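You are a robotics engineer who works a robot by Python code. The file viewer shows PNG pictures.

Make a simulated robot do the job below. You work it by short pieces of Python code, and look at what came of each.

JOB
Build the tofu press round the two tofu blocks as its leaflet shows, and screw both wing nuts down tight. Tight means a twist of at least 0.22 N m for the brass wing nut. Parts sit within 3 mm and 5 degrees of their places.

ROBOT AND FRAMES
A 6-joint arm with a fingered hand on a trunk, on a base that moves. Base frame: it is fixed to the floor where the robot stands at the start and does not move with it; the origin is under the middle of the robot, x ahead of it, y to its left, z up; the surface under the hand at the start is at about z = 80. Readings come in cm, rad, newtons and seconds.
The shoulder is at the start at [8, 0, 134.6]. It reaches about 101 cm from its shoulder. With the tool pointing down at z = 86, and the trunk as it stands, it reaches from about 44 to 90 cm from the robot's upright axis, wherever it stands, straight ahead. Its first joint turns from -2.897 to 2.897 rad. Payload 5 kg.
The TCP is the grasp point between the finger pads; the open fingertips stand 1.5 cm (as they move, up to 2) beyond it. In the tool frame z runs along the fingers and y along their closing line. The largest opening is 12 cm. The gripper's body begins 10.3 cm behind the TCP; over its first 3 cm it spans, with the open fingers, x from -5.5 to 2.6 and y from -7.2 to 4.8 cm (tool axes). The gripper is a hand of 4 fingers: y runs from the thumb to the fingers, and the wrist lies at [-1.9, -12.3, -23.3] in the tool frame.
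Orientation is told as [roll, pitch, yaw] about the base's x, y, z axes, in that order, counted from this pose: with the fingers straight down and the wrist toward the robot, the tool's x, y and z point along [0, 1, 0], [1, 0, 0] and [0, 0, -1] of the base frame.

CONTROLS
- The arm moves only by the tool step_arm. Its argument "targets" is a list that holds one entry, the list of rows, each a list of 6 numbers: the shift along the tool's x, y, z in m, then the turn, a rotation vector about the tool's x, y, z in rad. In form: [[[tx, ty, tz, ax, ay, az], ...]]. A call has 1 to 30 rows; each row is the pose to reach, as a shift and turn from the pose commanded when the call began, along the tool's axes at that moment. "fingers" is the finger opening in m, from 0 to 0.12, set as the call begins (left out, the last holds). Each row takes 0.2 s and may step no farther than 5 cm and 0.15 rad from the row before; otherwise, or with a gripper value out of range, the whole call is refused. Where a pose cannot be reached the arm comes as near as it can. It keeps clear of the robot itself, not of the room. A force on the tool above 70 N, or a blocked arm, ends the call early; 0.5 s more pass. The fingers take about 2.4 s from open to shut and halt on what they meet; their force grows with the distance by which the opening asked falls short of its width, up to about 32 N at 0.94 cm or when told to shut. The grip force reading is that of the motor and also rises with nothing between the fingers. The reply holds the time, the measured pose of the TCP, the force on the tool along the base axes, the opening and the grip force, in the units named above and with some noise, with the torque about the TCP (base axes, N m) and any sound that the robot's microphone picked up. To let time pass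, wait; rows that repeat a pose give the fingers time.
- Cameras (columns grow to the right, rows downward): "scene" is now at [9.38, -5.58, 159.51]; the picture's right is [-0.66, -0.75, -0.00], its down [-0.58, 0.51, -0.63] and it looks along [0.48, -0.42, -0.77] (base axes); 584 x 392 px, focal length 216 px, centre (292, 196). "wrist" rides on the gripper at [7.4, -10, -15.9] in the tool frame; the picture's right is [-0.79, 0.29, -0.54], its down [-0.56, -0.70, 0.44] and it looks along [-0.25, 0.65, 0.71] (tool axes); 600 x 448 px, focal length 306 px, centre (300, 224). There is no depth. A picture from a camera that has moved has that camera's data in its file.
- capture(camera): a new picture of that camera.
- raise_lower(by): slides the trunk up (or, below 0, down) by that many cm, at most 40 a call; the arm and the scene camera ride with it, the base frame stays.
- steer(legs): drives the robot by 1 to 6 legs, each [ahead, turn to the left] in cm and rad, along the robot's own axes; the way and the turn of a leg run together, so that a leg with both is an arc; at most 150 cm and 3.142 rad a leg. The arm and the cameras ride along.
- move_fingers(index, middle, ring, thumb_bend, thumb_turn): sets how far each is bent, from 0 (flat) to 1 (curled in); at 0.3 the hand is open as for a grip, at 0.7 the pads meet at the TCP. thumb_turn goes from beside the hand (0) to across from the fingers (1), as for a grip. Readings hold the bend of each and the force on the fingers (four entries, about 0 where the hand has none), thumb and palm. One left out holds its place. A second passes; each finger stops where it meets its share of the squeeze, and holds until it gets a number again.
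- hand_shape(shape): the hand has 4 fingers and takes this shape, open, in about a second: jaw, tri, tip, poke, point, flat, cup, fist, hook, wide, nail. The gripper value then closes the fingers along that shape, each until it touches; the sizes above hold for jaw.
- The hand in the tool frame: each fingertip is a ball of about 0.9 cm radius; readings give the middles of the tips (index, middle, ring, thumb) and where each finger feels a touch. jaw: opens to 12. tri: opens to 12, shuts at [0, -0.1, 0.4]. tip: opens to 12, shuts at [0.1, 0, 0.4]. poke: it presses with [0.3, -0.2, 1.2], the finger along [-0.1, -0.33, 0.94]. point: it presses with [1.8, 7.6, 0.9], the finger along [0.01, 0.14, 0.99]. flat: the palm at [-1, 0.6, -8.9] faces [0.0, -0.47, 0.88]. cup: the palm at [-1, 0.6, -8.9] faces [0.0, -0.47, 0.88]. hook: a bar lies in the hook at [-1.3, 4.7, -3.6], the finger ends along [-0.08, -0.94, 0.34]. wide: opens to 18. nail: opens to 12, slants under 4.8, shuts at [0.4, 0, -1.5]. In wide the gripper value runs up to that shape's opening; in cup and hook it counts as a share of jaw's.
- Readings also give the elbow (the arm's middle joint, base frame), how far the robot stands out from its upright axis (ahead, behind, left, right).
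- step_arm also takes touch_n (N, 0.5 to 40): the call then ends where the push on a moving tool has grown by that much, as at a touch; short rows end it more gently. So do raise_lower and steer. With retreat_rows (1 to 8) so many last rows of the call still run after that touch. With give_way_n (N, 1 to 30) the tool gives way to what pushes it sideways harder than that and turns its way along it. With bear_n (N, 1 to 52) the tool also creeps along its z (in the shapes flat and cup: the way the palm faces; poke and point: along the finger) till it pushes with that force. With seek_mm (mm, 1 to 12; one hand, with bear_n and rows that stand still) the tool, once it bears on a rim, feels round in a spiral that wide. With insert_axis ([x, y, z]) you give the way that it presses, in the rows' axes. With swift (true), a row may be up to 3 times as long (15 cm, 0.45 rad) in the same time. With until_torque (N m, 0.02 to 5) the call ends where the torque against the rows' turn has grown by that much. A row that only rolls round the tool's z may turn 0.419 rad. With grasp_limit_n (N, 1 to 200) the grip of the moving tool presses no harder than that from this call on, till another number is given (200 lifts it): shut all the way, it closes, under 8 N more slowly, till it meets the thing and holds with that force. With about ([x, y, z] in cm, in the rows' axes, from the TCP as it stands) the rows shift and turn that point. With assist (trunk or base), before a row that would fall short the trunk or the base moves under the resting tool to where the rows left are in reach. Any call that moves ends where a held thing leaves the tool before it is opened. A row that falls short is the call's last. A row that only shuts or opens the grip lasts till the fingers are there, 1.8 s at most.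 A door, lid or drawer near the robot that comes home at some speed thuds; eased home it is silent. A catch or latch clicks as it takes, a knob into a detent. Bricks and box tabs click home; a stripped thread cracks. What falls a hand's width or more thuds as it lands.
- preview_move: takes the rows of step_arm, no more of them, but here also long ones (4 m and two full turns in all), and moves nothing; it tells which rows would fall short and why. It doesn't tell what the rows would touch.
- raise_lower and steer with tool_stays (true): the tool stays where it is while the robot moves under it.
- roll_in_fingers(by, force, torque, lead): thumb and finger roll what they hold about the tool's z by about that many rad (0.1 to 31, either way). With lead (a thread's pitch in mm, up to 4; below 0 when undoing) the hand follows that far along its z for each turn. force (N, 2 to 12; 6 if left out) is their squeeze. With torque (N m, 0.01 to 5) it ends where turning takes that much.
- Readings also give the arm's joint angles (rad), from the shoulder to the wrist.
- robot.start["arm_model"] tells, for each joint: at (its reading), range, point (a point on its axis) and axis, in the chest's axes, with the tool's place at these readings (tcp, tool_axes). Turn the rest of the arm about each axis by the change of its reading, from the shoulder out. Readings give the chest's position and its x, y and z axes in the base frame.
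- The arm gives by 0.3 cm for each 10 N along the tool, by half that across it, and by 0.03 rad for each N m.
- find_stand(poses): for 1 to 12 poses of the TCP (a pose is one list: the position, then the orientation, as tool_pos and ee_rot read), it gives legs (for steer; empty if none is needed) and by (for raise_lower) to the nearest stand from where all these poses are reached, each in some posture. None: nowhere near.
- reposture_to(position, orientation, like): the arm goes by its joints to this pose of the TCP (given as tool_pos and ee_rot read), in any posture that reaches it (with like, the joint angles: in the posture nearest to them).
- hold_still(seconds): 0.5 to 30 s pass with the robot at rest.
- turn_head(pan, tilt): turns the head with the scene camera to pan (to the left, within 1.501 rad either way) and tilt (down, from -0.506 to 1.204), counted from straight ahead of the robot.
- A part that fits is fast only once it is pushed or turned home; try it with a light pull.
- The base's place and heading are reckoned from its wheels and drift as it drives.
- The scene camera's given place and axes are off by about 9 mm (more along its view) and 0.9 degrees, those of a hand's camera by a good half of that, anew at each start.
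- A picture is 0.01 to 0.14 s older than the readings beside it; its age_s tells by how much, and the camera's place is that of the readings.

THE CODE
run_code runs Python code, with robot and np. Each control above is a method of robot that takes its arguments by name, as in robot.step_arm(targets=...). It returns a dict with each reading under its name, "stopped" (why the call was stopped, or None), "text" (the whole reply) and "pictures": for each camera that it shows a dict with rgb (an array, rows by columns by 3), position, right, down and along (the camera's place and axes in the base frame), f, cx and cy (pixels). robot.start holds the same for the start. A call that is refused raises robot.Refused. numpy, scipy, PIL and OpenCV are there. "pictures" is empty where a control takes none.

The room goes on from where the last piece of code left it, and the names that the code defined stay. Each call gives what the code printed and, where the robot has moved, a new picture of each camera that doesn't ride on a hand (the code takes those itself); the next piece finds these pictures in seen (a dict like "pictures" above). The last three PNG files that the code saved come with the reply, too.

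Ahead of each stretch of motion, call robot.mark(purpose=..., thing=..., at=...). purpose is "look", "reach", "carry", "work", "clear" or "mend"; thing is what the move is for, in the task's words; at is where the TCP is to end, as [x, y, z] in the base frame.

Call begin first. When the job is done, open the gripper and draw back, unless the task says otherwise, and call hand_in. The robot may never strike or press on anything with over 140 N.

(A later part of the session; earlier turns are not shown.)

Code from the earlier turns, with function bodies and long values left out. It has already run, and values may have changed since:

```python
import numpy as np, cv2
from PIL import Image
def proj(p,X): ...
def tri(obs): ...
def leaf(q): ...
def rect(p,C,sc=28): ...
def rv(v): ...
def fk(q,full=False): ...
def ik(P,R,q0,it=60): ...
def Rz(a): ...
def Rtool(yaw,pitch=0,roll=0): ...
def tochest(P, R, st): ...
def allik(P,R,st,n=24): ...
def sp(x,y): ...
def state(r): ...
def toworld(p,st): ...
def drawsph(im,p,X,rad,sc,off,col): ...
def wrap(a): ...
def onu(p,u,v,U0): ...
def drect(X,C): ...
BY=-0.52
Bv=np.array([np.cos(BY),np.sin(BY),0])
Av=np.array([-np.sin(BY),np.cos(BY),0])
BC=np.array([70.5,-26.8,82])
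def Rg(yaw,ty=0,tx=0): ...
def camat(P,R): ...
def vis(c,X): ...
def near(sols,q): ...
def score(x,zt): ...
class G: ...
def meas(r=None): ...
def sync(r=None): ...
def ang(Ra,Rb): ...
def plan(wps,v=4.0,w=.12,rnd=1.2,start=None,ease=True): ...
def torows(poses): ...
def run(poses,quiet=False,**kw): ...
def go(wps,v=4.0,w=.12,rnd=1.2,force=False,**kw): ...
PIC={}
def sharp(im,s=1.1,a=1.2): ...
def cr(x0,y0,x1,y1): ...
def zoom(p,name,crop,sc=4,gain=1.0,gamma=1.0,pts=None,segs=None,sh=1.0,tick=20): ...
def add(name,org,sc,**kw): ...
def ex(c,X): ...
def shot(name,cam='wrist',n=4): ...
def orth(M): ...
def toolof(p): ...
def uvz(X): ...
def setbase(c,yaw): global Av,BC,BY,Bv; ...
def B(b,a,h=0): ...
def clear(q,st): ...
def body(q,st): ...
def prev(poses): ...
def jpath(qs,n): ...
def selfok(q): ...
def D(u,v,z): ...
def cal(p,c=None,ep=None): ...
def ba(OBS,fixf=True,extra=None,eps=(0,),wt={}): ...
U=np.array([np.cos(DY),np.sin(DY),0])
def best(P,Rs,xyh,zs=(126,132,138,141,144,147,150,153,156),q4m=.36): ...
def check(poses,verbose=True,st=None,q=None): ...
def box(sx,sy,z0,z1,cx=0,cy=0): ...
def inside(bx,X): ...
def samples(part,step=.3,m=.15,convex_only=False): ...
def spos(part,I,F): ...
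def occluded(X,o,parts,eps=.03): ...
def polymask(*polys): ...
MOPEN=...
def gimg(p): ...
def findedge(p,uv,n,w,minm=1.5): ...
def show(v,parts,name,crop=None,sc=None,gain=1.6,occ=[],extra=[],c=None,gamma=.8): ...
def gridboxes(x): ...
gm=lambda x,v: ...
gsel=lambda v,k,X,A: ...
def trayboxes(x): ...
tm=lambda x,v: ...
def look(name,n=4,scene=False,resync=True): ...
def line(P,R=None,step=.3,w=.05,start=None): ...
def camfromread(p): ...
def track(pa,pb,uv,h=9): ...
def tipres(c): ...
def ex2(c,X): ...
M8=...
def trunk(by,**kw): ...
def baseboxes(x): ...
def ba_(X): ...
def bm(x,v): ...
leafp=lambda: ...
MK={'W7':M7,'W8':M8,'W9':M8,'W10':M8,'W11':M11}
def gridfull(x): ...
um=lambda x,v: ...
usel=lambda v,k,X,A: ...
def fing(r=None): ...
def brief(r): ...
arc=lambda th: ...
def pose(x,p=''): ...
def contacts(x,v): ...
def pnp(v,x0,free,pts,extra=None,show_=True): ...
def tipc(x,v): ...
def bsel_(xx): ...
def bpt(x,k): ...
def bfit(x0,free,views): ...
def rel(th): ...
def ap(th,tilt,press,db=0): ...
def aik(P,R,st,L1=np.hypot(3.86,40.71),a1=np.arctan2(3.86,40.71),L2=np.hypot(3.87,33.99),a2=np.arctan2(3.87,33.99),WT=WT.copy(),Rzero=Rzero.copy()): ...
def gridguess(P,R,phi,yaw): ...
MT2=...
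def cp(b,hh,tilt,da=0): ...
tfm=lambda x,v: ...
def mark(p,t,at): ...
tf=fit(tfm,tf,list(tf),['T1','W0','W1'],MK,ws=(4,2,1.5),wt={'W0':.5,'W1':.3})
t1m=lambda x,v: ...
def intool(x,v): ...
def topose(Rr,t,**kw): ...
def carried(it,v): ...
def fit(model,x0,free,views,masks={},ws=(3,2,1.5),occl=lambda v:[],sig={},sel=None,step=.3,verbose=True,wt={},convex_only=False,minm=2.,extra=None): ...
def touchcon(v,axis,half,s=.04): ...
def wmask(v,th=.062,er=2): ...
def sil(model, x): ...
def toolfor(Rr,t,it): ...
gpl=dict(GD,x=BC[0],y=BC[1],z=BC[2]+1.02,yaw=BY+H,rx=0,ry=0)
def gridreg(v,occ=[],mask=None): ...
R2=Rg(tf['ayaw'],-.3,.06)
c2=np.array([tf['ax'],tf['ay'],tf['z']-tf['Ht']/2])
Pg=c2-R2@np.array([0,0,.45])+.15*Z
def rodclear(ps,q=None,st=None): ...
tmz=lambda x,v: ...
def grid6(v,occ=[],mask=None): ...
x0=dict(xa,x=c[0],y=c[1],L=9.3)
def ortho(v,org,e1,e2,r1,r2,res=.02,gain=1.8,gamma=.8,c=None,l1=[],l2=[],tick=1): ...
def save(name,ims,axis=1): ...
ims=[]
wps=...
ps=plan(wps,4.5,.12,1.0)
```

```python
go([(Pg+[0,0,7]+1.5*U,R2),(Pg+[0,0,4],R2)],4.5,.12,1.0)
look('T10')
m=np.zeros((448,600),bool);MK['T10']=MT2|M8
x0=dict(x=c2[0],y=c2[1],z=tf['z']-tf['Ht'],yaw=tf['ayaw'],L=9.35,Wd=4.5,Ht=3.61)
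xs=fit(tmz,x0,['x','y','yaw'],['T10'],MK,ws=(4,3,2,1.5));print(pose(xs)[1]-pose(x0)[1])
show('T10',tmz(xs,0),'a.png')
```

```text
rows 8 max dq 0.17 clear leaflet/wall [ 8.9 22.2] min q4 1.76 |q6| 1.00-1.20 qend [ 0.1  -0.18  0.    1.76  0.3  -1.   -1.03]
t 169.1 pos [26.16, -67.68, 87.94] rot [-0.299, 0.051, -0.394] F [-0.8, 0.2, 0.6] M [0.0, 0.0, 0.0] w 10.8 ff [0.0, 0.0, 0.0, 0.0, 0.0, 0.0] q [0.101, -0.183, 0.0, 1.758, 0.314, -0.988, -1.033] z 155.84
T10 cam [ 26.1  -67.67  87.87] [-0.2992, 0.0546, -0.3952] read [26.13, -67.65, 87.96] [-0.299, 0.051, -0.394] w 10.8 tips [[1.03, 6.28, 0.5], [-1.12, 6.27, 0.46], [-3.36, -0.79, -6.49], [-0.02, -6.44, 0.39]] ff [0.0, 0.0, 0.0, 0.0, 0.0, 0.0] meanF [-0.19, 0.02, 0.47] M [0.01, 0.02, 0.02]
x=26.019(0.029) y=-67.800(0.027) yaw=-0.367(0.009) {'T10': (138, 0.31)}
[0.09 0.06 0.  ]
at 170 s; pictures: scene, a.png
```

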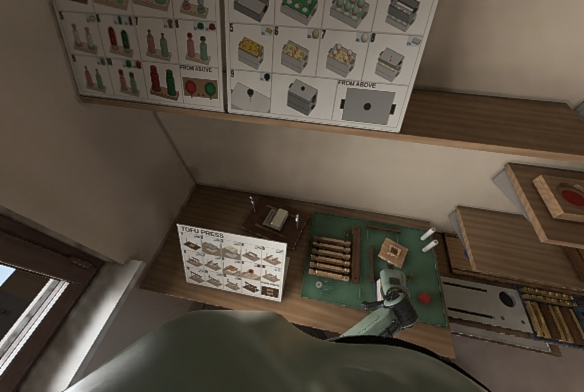

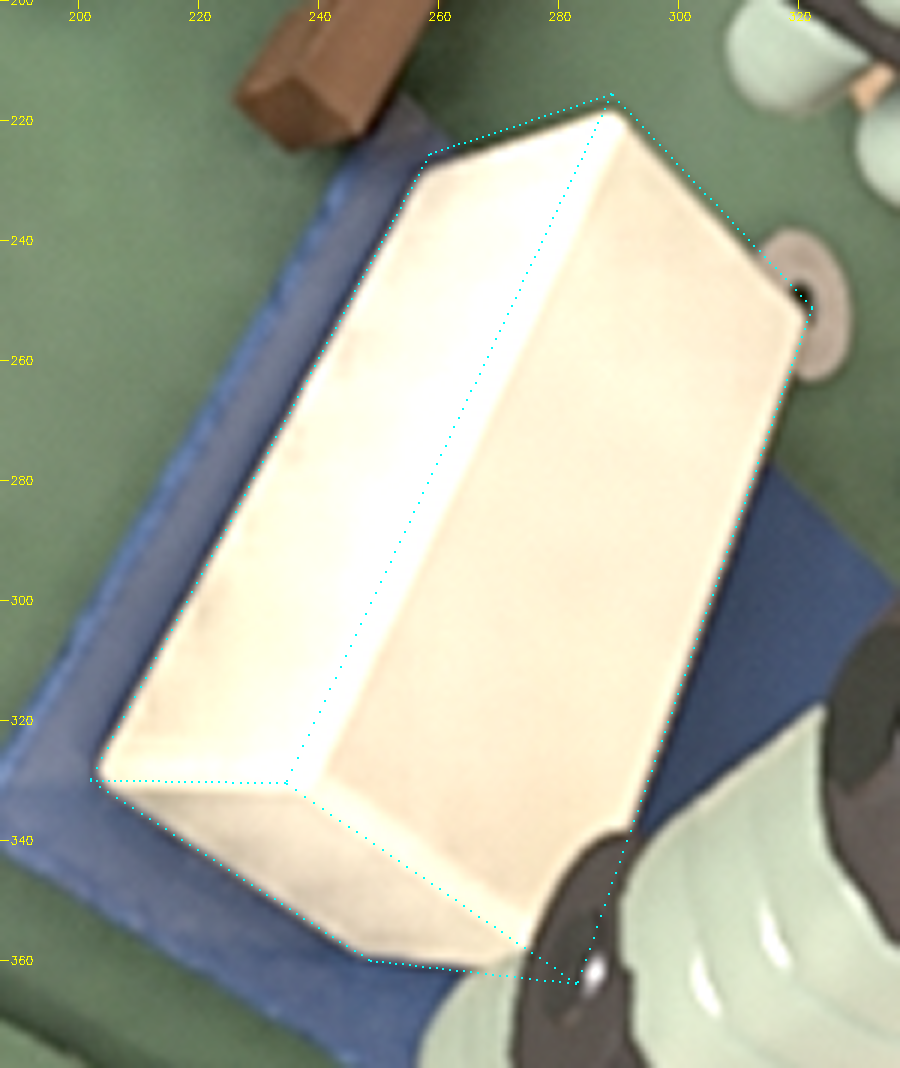

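```python
Pg=Pg+[.03,.03,.1]
go([(Pg,R2)],2.0,.1,.6,quiet=True)
r=run([(G.P,G.R)]*2,fingers=0.08,grasp_limit_n=7)
look('T11')
MK['T11']=MT2|M8
xs=fit(tmz,dict(xs,L=9.25),['x','y','yaw'],['T11'],MK,ws=(3,2,1.5),sig=dict(x=.2,y=.2,yaw=.03));print(pose(xs)[1]-pose(x0)[1])
IT2=intool(xs,'T11');print(IT2)
show('T11',tmz(xs,0),'a.png')
```

```text
rows 4 max dq 0.05 clear leaflet/wall [26.8 33.2] min q4 1.63 |q6| 0.89-0.98 qend [ 0.1  -0.16  0.    1.63  0.33 -0.89 -1.07]
t 172.2 pos [25.86, -67.69, 84.29] rot [-0.298, 0.056, -0.39] F [0.1, 0.3, -0.1] M [-0.07, -0.06, 0.01] w 9.09 ff [3.5, 2.8, 0.0, 0.0, 6.5, 0.1] q [0.105, -0.166, 0.0, 1.634, 0.339, -0.894, -1.084] z 155.84
  >> mean force: [-0.1, 0.3, 0.12]
  >> touch: [[1.09, 4.73, 0.46], [-1.14, 4.69, 0.5], -, [-0.05, -4.68, 0.21]]
T11 cam [ 25.76 -67.74  84.36] [-0.2999, 0.0559, -0.3889] read [25.87, -67.7, 84.29] [-0.3, 0.056, -0.39] w 8.99 tips [[1.06, 5.33, 0.55], [-1.08, 5.39, 0.49], [-3.26, -0.63, -7.73], [0.09, -5.48, 0.47]] ff [3.4, 2.9, 0.0, 0.1, 6.5, 0.0] meanF [0.28, 0.15, -0.14] M [-0.03, -0.03, 0.02]
x=25.967(0.062) y=-67.891(0.040) yaw=-0.376(0.011) {'T11': (73, 0.31)}
[ 0.04 -0.03  0.  ]
(array([[-0.  ,  0.96, -0.29],
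       [ 1.  , -0.01, -0.06],
       [-0.06, -0.29, -0.95]]), array([0.73, 0.4 , 2.58]))
at 173 s; pictures: scene, a.png
```

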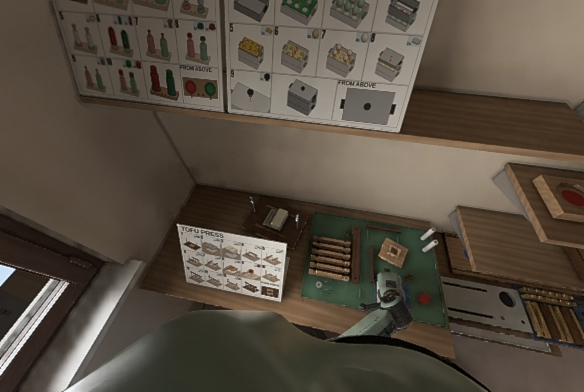

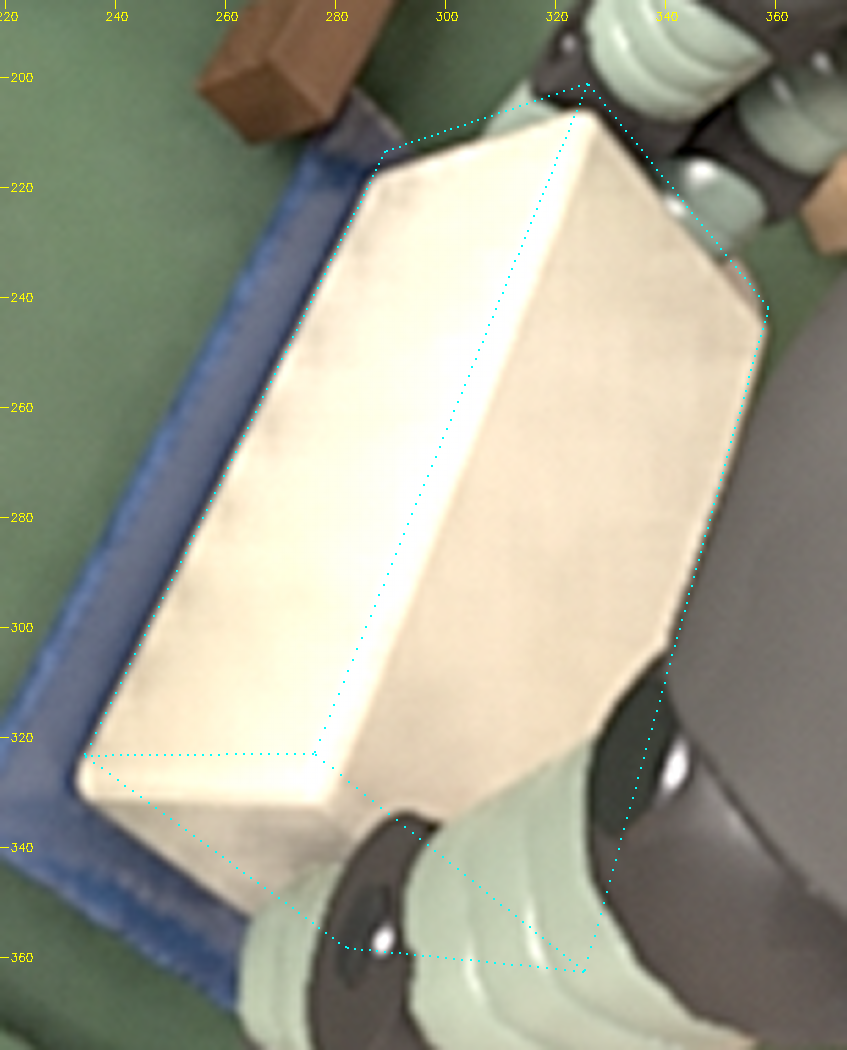

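```python
x1=dict(xs,x=xs['x']-.33*U[0],y=xs['y']-.33*U[1],L=9.3)
xs=fit(tmz,x1,['x','y','yaw'],['T11'],MK,ws=(2,1.5),sig=dict(x=.2,y=.2,yaw=.03))
IT2=intool(xs,'T11');print(IT2)
show('T11',tmz(xs,0),'a.png')
Pp,Rp=toolfor(Rz(BY),B(0,2.42,.95),IT2);print(ba_(Pp))
P0=G.P.copy();Rc=G.R.copy()
def Ry_(y): return Rz(y-xs['yaw'])@Rc
wps=[(P0+[0,0,4],Rc),(D(52,-50,92),Rc),(D(60,-36,98),Ry_(-.45)),(D(66,-20,102),Ry_(-.55)),(B(-.5,-1,19),Rp),(Pp+[0,0,12],Rp),(Pp+[0,0,4.3]+.5*Av,Rp)]
ps=plan(wps,3.6,.1,1.0);check(ps);print(rodclear(ps))
check(line(Pp,Rp,start=ps[-1]),q=np.array([-1.33,.54,0,.74,-.7,-1.2,.94]))
```

```text
x=25.642(0.038) y=-67.771(0.030) yaw=-0.378(0.009) {'T11': (83, 0.3)}
(array([[-0.01,  0.96, -0.29],
       [ 1.  , -0.01, -0.06],
       [-0.06, -0.29, -0.95]]), array([0.73, 0.05, 2.6 ]))
[0.1  2.49 3.65]
rows 24 max dq 0.15 clear leaflet/wall [4.6 7.8] min q4 0.84 |q6| 0.92-1.58 qend [-1.37  0.57  0.    0.84 -0.65 -1.26  0.92]
[4.1 4. ]
rows 15 max dq 0.09 clear leaflet/wall [2.6 7.8] min q4 0.60 |q6| 1.11-1.25 qend [-1.37  0.63  0.    0.6  -0.7  -1.11  1.04]
at 173 s; pictures: a.png
```

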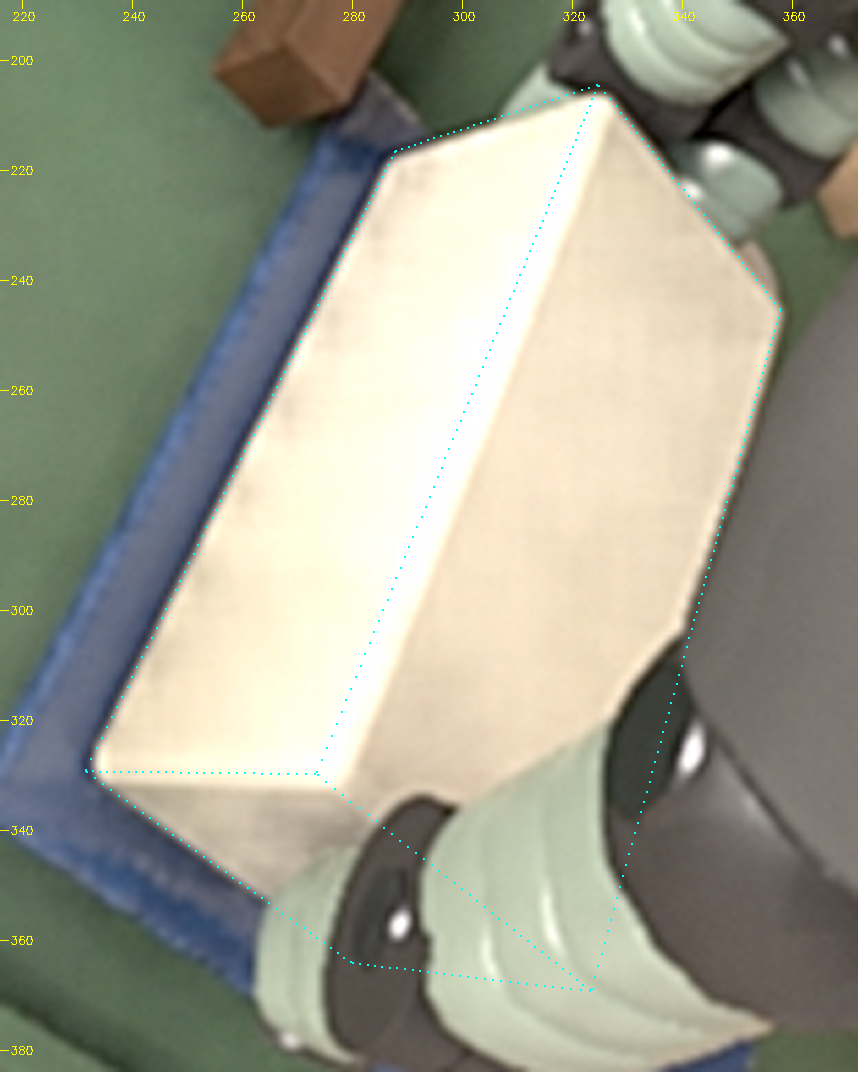

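```python
mark('carry','second tofu block',Pp)
r=run(ps)
look('T12')
MK['T12']=MT2|M8
xc=carried(IT2,'T12');xc.update(L=9.3,Wd=4.5,Ht=3.61);print(ba_(pose(xc)[1]),xc['yaw']-BY,xc['rx'],xc['ry'])
x1_=dict(x=B(0,-2.45)[0],y=B(0,-2.45)[1],z=BC[2]+.95,yaw=BY,L=9.3,Wd=4.5,Ht=3.61)
g=gridreg('T12',tmz(xc,0)+tmz(x1_,0))
show('T12',tmz(xc,0)+tmz(x1_,0)+um(g,0),'a.png')
```

```text
t 178.0 pos [69.79, -26.28, 90.37] rot [-0.297, 0.058, -0.619] F [0.1, -0.7, -2.3] M [-0.03, 0.02, 0.02] w 9.26 ff [3.5, 3.1, 0.0, 0.0, 6.5, 0.1] q [-1.375, 0.574, 0.0, 0.819, -0.654, -1.244, 0.93] z 155.84
  >> touch: [[1.12, 4.83, 0.48], [-1.12, 4.75, 0.58], -, [0.02, -4.63, 0.12]]
T12 cam [ 69.76 -26.23  90.56] [-0.2976, 0.0593, -0.6174] read [69.81, -26.29, 90.4] [-0.296, 0.058, -0.617] w 9.26 tips [[1.06, 5.33, 0.55], [-1.08, 5.39, 0.49], [-3.26, -0.48, -7.78], [0.09, -5.48, 0.47]] ff [3.7, 3.0, 0.0, 0.1, 6.5, 0.1] meanF [-0.12, -0.43, -1.41] M [0.02, -0.01, -0.02]
[0.14 3.05 5.08] 0.002712215289531361 0.00234057375041119 0.003357239792652733
x=67.723(0.034) y=-28.733(0.027) yaw=0.960(0.008) {'T12': (118, 0.16)}
grid seen at [ 0.   -0.1   1.02] -0.0022
at 179 s; pictures: scene, a.png
```

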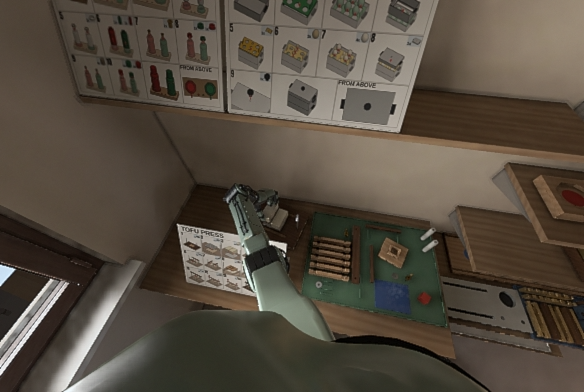

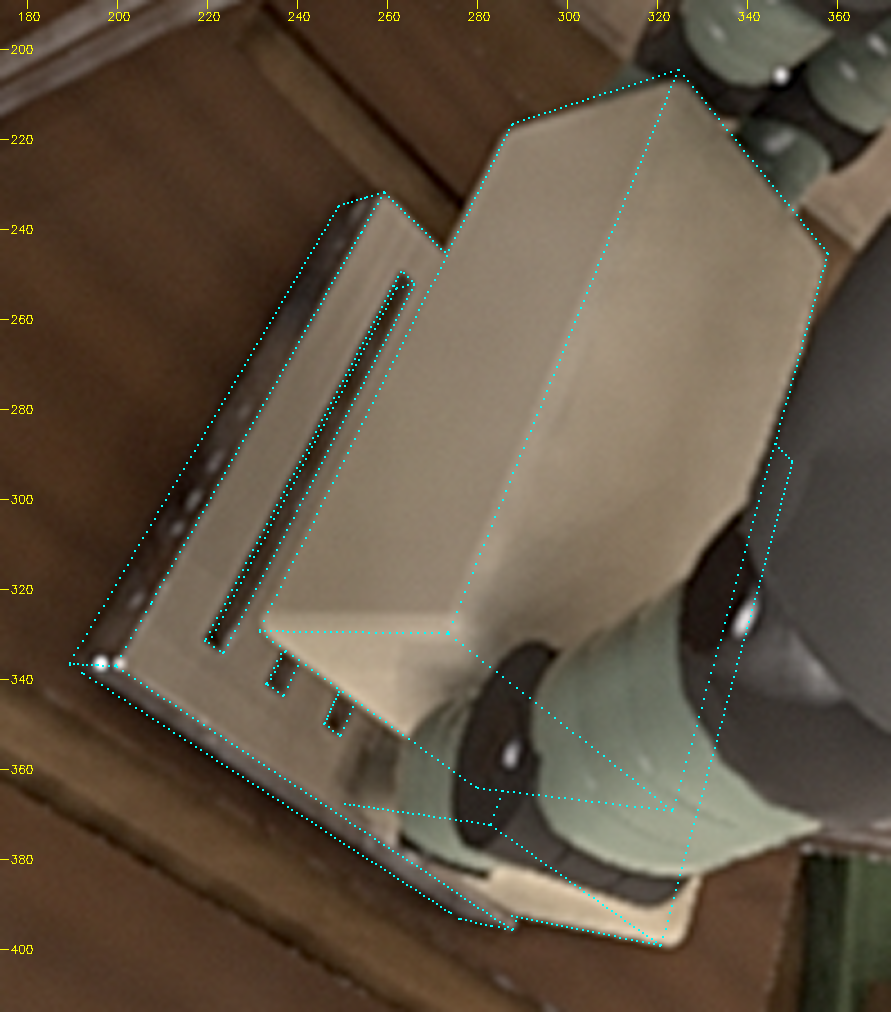

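```python
Pp,Rp=toolfor(Rz(BY),B(0,2.45,.95),IT2)
ps=line(Pp+[0,0,3]+.2*Av,Rp,step=.7)+line(Pp+[0,0,.35],Rp,step=.6,start=(Pp+[0,0,3]+.2*Av,Rp))
r=run(ps,touch_n=3)
look('T13')
MK['T13']=MT2|M8
xc=carried(IT2,'T13');xc.update(L=9.3,Wd=4.5,Ht=3.61);print(ba_(pose(xc)[1]),xc['yaw']-BY,xc['rx'],xc['ry'])
gg=dict(gpl)
show('T13',tmz(xc,0)+tmz(x1_,0)+um(gg,0),'a.png')
save('b.png',ortho('T13',B(0,0,.95),-Av,Bv,(-8,0),(-7.5,7.5),.016,l1=[-4.82,-4.7],l2=[-4.82,4.82]))
```

```text
t 180.5 pos [69.27, -26.62, 86.75] rot [-0.306, 0.053, -0.626] F [-0.3, -0.5, 0.9] M [-0.04, -0.06, 0.02] w 9.1 ff [3.2, 2.9, 0.1, 0.1, 6.6, 0.0] q [-1.374, 0.621, 0.0, 0.613, -0.703, -1.131, 1.044] z 155.84
  >> touch: [[1.11, 4.66, 0.56], [-1.17, 4.68, 0.48], -, [0.03, -4.67, 0.19]]
T13 cam [ 69.32 -26.63  86.79] [-0.3048, 0.0551, -0.6264] read [69.27, -26.63, 86.75] [-0.305, 0.051, -0.626] w 9.08 tips [[1.06, 5.33, 0.55], [-1.22, 5.36, 0.63], [-3.26, -0.48, -7.78], [0.02, -5.41, 0.39]] ff [3.2, 2.9, 0.0, 0.1, 6.5, 0.0] meanF [-0.18, 0.58, 0.37] M [-0.06, -0.04, -0.04]
[0.02 2.45 1.31] -0.00594312289343657 -0.0048720320767161596 -0.0006850693797054164
at 181 s; pictures: scene, a.png, b.png
```

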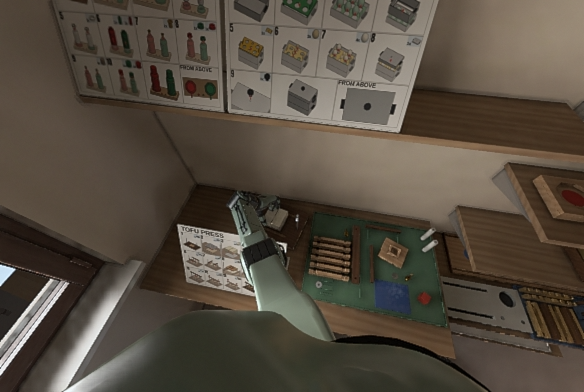

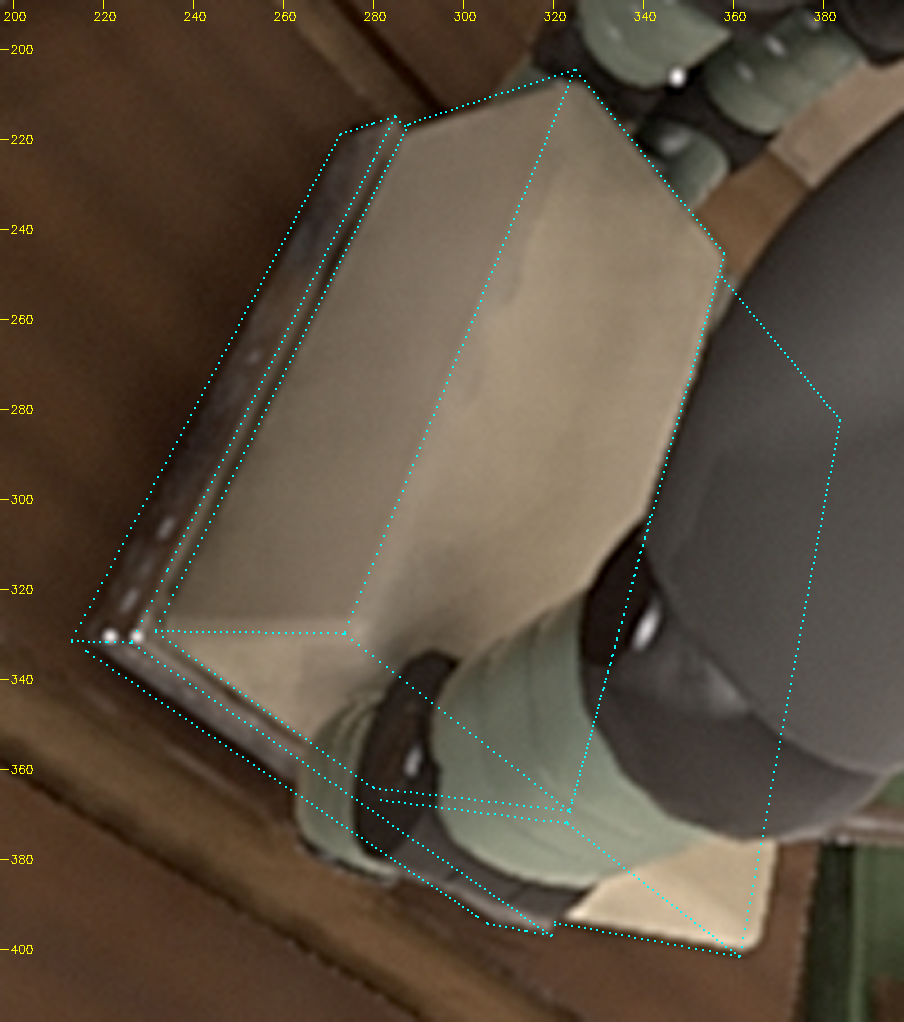

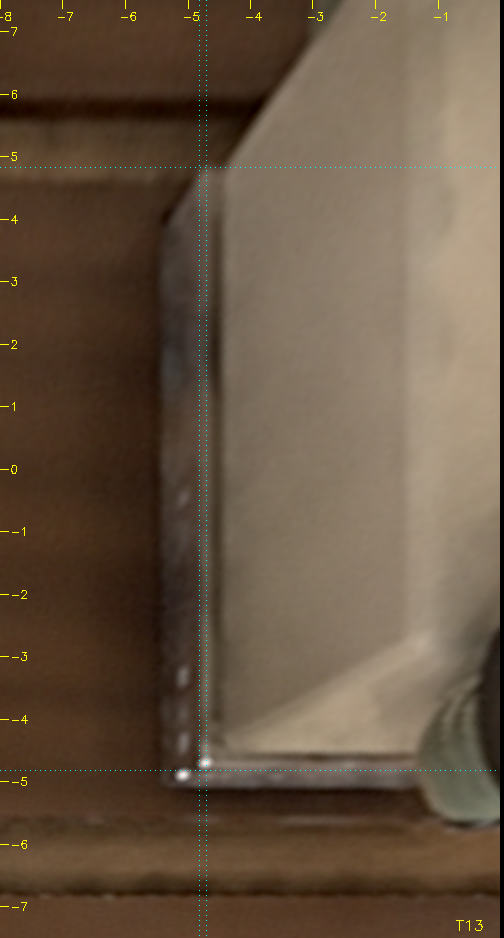

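```python
mark('clear','second tofu block',G.P+[0,0,8])
r=run([(G.P,G.R)]*2,fingers=.108,quiet=True)
go([(G.P+[0,0,8],G.R)],4,.1,.8)
look('T14',scene=True)
MK['T14']=MOPEN
x2_=dict(x1_,x=B(0,2.4)[0],y=B(0,2.4)[1])
show('T14',tmz(x2_,0)+tmz(x1_,0)+um(gpl,0),'a.png')
zoom(PIC['T14'],'b.png',(0,0,600,448),2,1.5,.8)
```

```text
rows 4 max dq 0.17 clear leaflet/wall [3.2 7.8] min q4 0.69 |q6| 1.17-1.38 qend [-1.37  0.53  0.    1.03 -0.63 -1.38  0.83]
t 183.8 pos [69.28, -26.59, 94.84] rot [-0.305, 0.054, -0.627] F [0.9, -0.2, 0.0] M [0.01, 0.01, 0.01] w 10.73 ff [0.1, 0.0, 0.0, 0.0, 0.0, 0.0] q [-1.372, 0.525, 0.0, 1.033, -0.635, -1.384, 0.829] z 155.84
T14 cam [ 69.35 -26.64  95.03] [-0.306, 0.0561, -0.6255] read [69.29, -26.58, 94.84] [-0.307, 0.054, -0.626] w 10.73 tips [[1.1, 6.28, 0.49], [-1.1, 6.25, 0.52], [-3.27, -0.81, -6.62], [-0.02, -6.41, 0.26]] ff [0.0, 0.0, 0.1, 0.0, 0.1, 0.0] meanF [0.54, -0.07, 0.14] M [0.04, -0.01, -0.01]
at 184 s; pictures: scene, a.png, b.png
```

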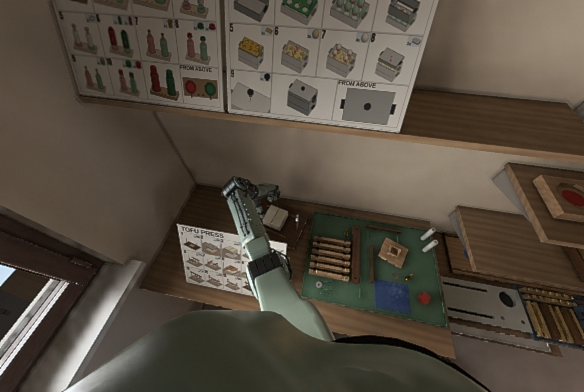

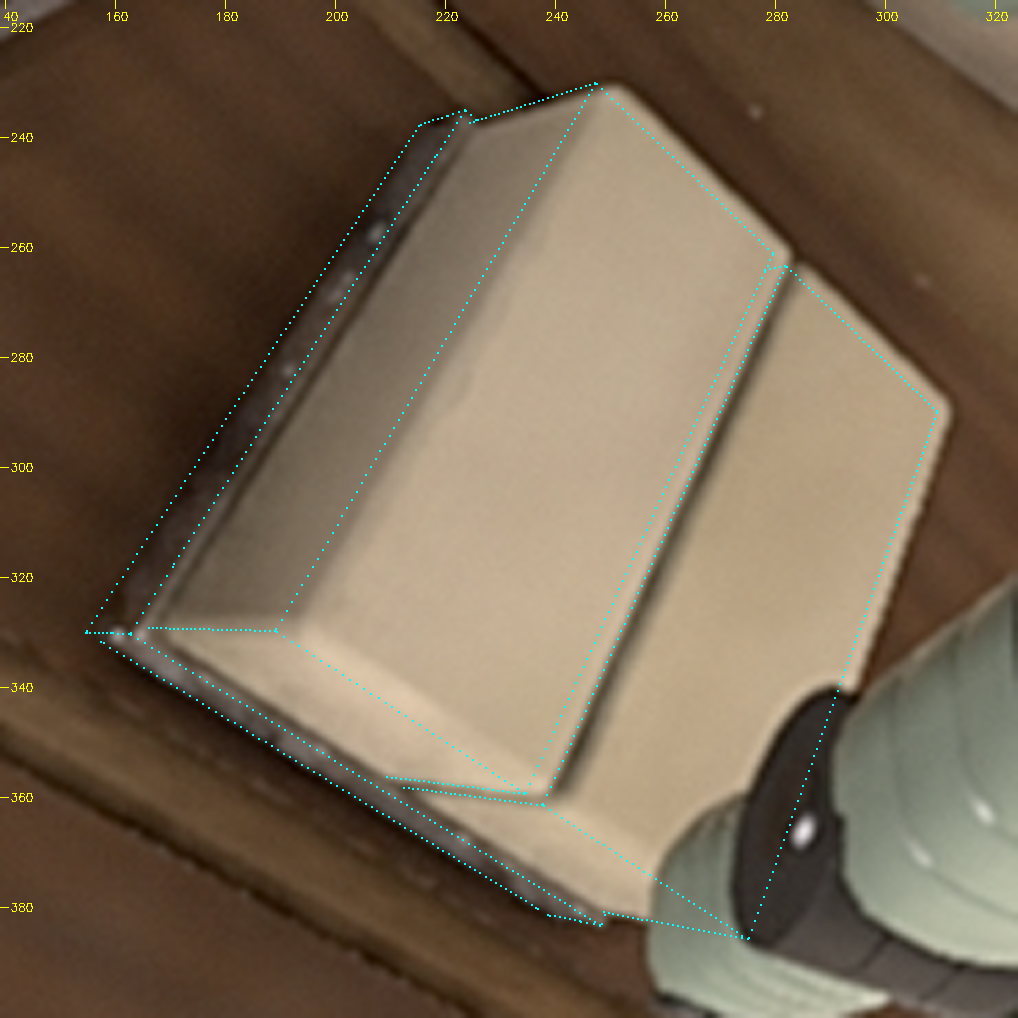

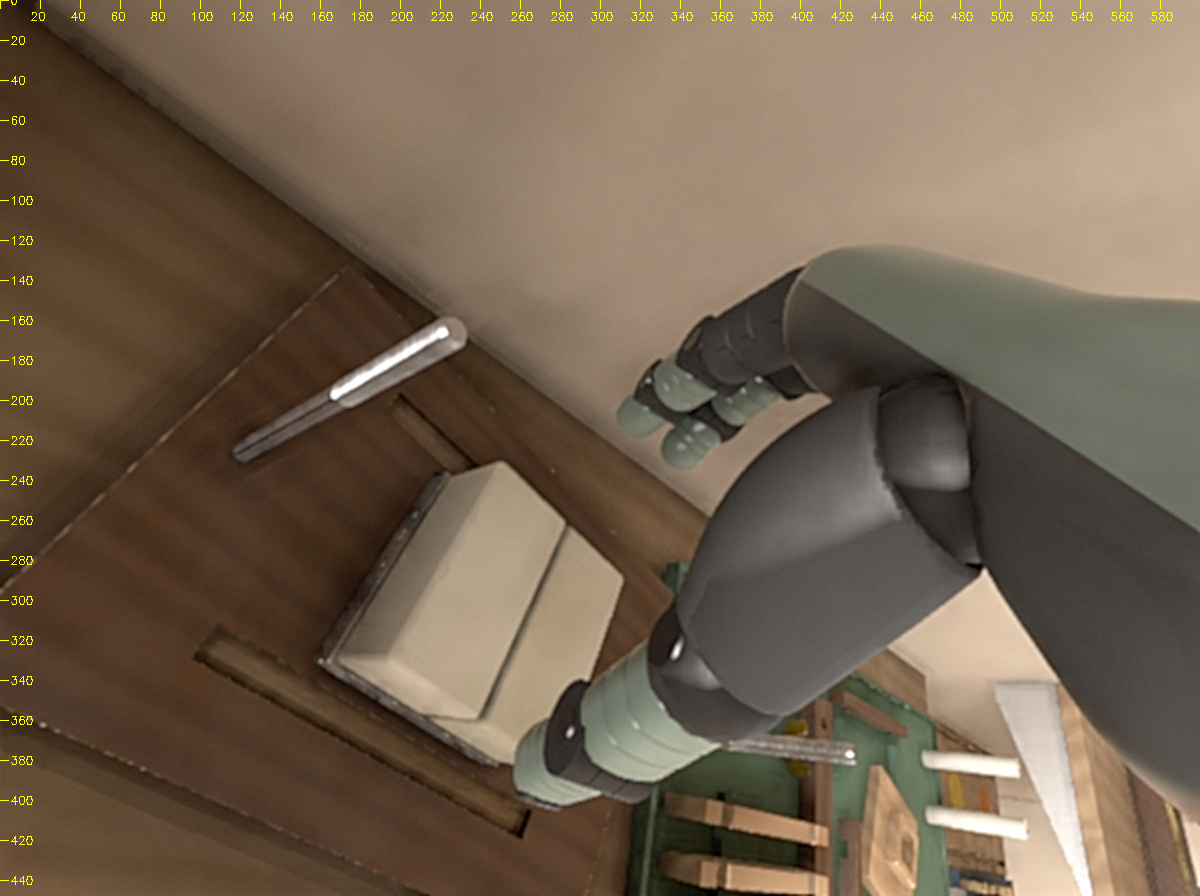

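```python
zoom(PIC['L1'],'a.png',(0,110,310,448),4,1.6,.6)
zoom(PIC['L1'],'b.png',(0,110,180,320),6,2.2,.55)
for v in PIC:
    if PIC[v]['cx']==300:
        c=cal(PIC[v]);p=proj(c,D(61,-30.5,83));d=(D(61,-30.5,83)-c['position'])@c['along']
        if d>0 and 0<p[0]<600 and 0<p[1]<448: print(v,np.round(p),round(d,1),uvz(c['position']))
```

```text
W0 [205.  83.] 51.2 [ 23.21 -58.5  117.95]
W1 [180. 146.] 63.4 [ 23.16 -58.42 134.94]
W2 [213. 284.] 46.8 [ 38.21 -34.42 126.83]
W3 [370. 362.] 54.7 [ 16.84  -8.28 119.21]
W4 [156. 386.] 30.3 [ 56.77 -25.06 119.43]
W5 [157. 385.] 30.4 [ 56.64 -25.07 119.54]
W6 [159. 387.] 30.5 [ 56.6  -24.67 119.56]
L1 [159. 252.] 26.0 [ 51.42 -23.26 109.05]
at 184 s; pictures: a.png, b.png
```

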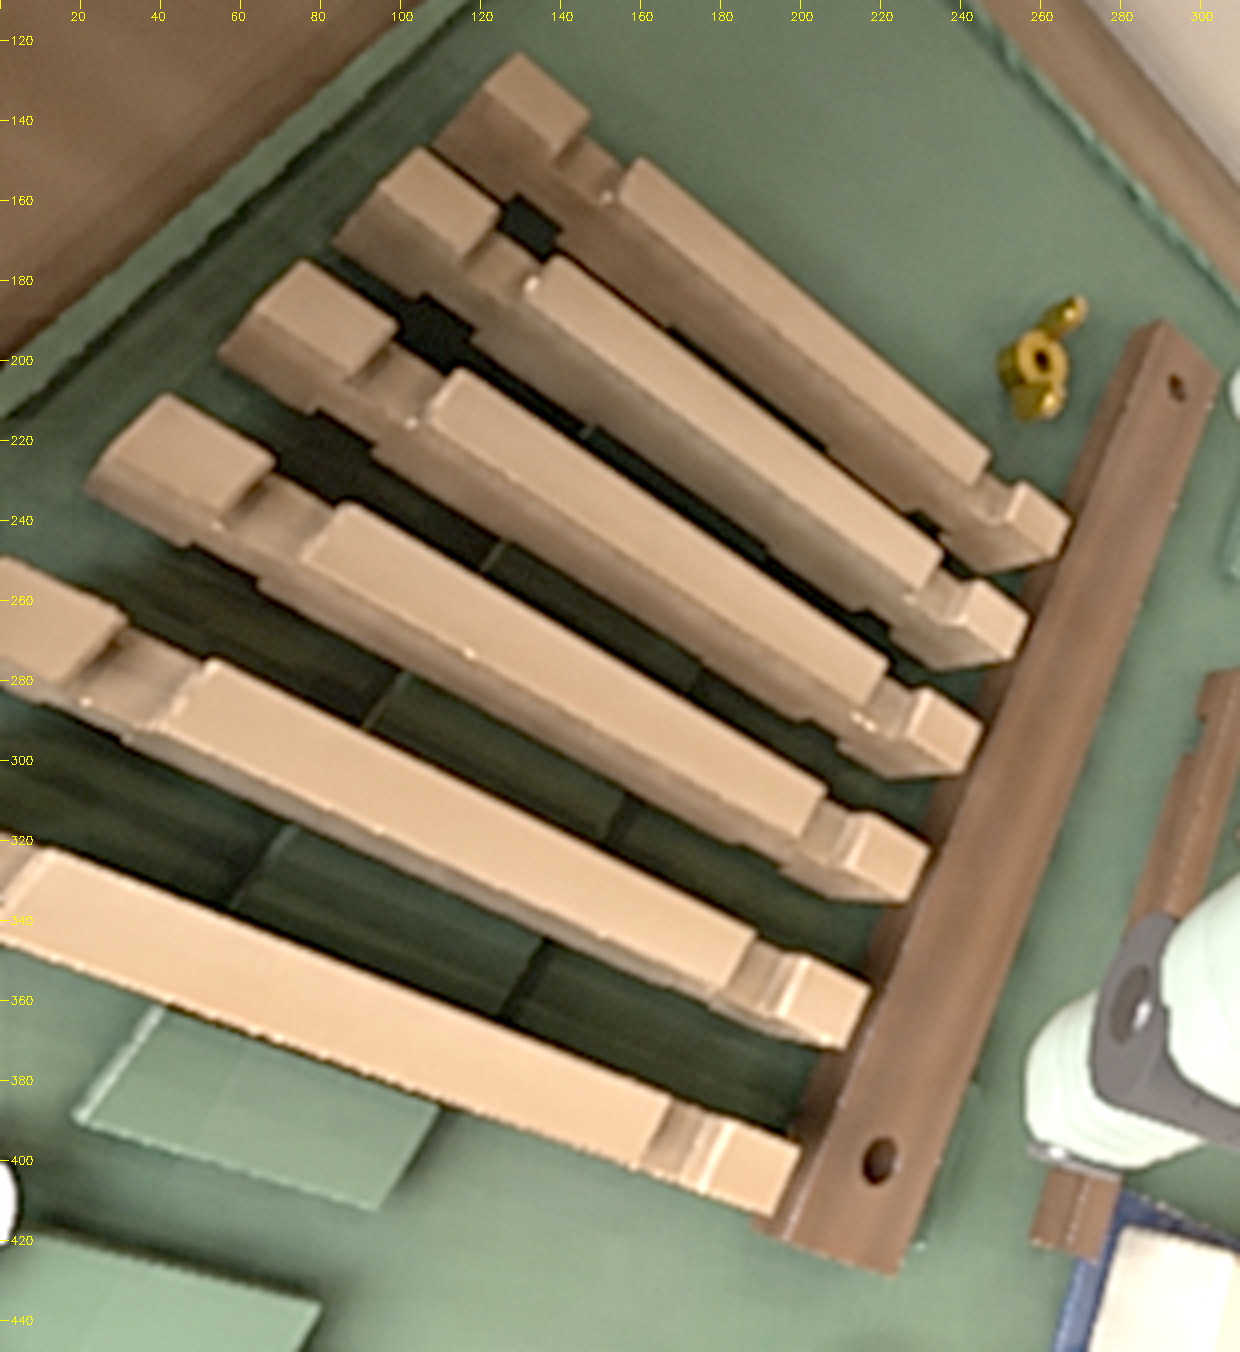

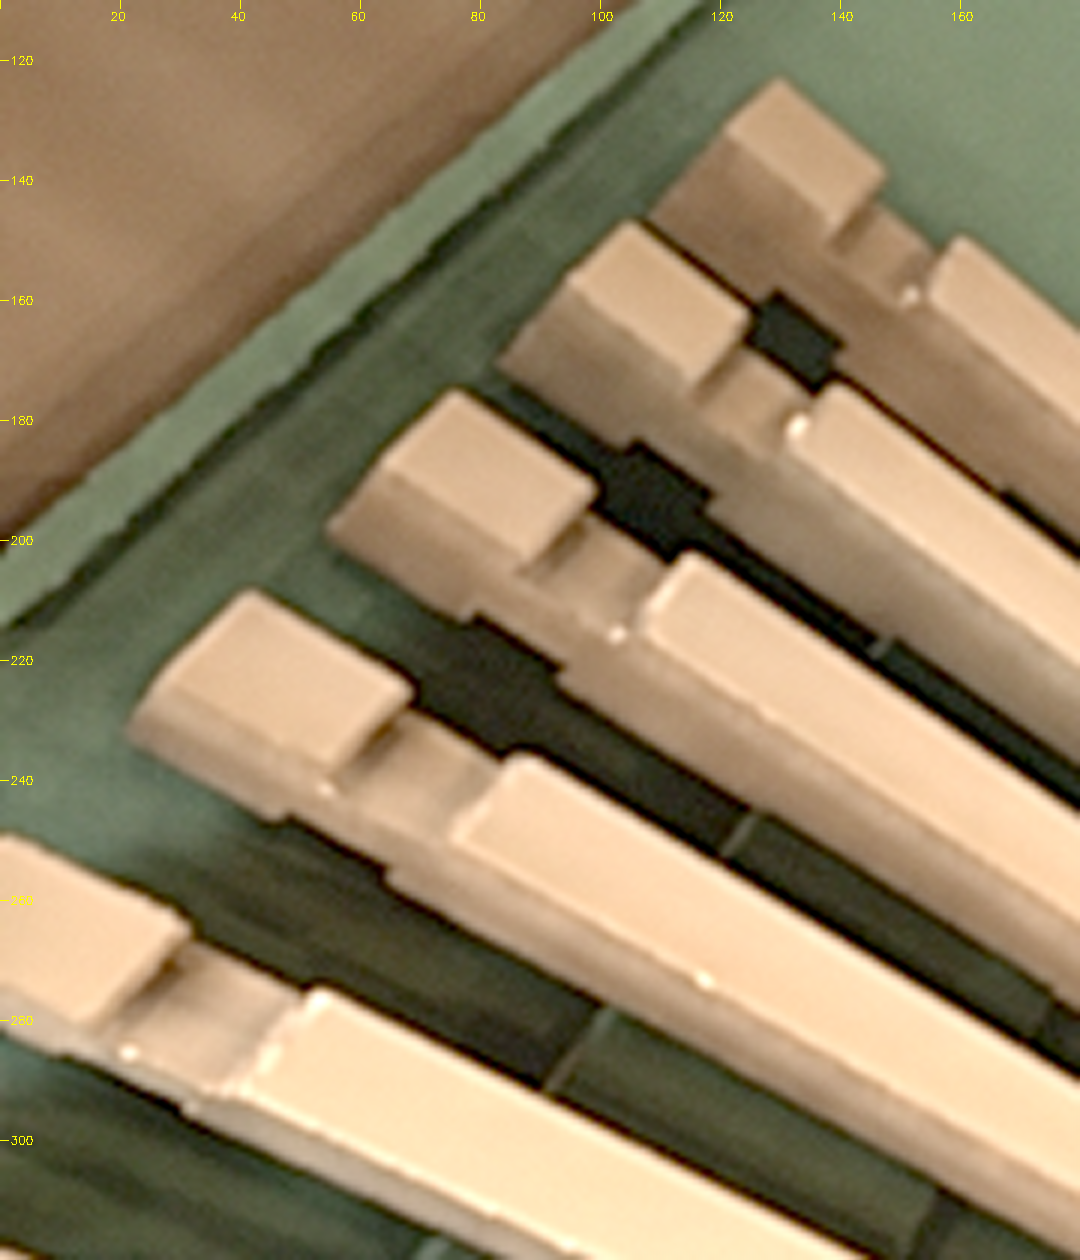

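```python
def around(v,X,rad,sc=None,gain=1.6,gamma=.7,size=900,pts=None):
    c=cal(PIC[v]);p=proj(c,X);d=(X-c['position'])@c['along'];r=rad*c['f']/d
    Wd,Hd=int(2*c['cx']),int(2*c['cy']);lo=np.clip(p-r,0,[Wd,Hd]).astype(int);hi=np.clip(p+r,0,[Wd,Hd]).astype(int)
    sc=sc or max(1,min(12,int(size/(2*r))))
    return zoom(PIC[v],None,(lo[0],lo[1],hi[0],hi[1]),sc,gain,gamma,pts=None if pts is None else proj(c,np.array(pts)))
save('a.png',around('W2',D(61,-30.5,83),15,size=1200));save('b.png',around('W6',D(63,-30.5,83),15,size=1300));save('c.png',around('W0',D(61,-30.5,83),15,size=1200))
```

```text
at 184 s; pictures: a.png, b.png, c.png
```

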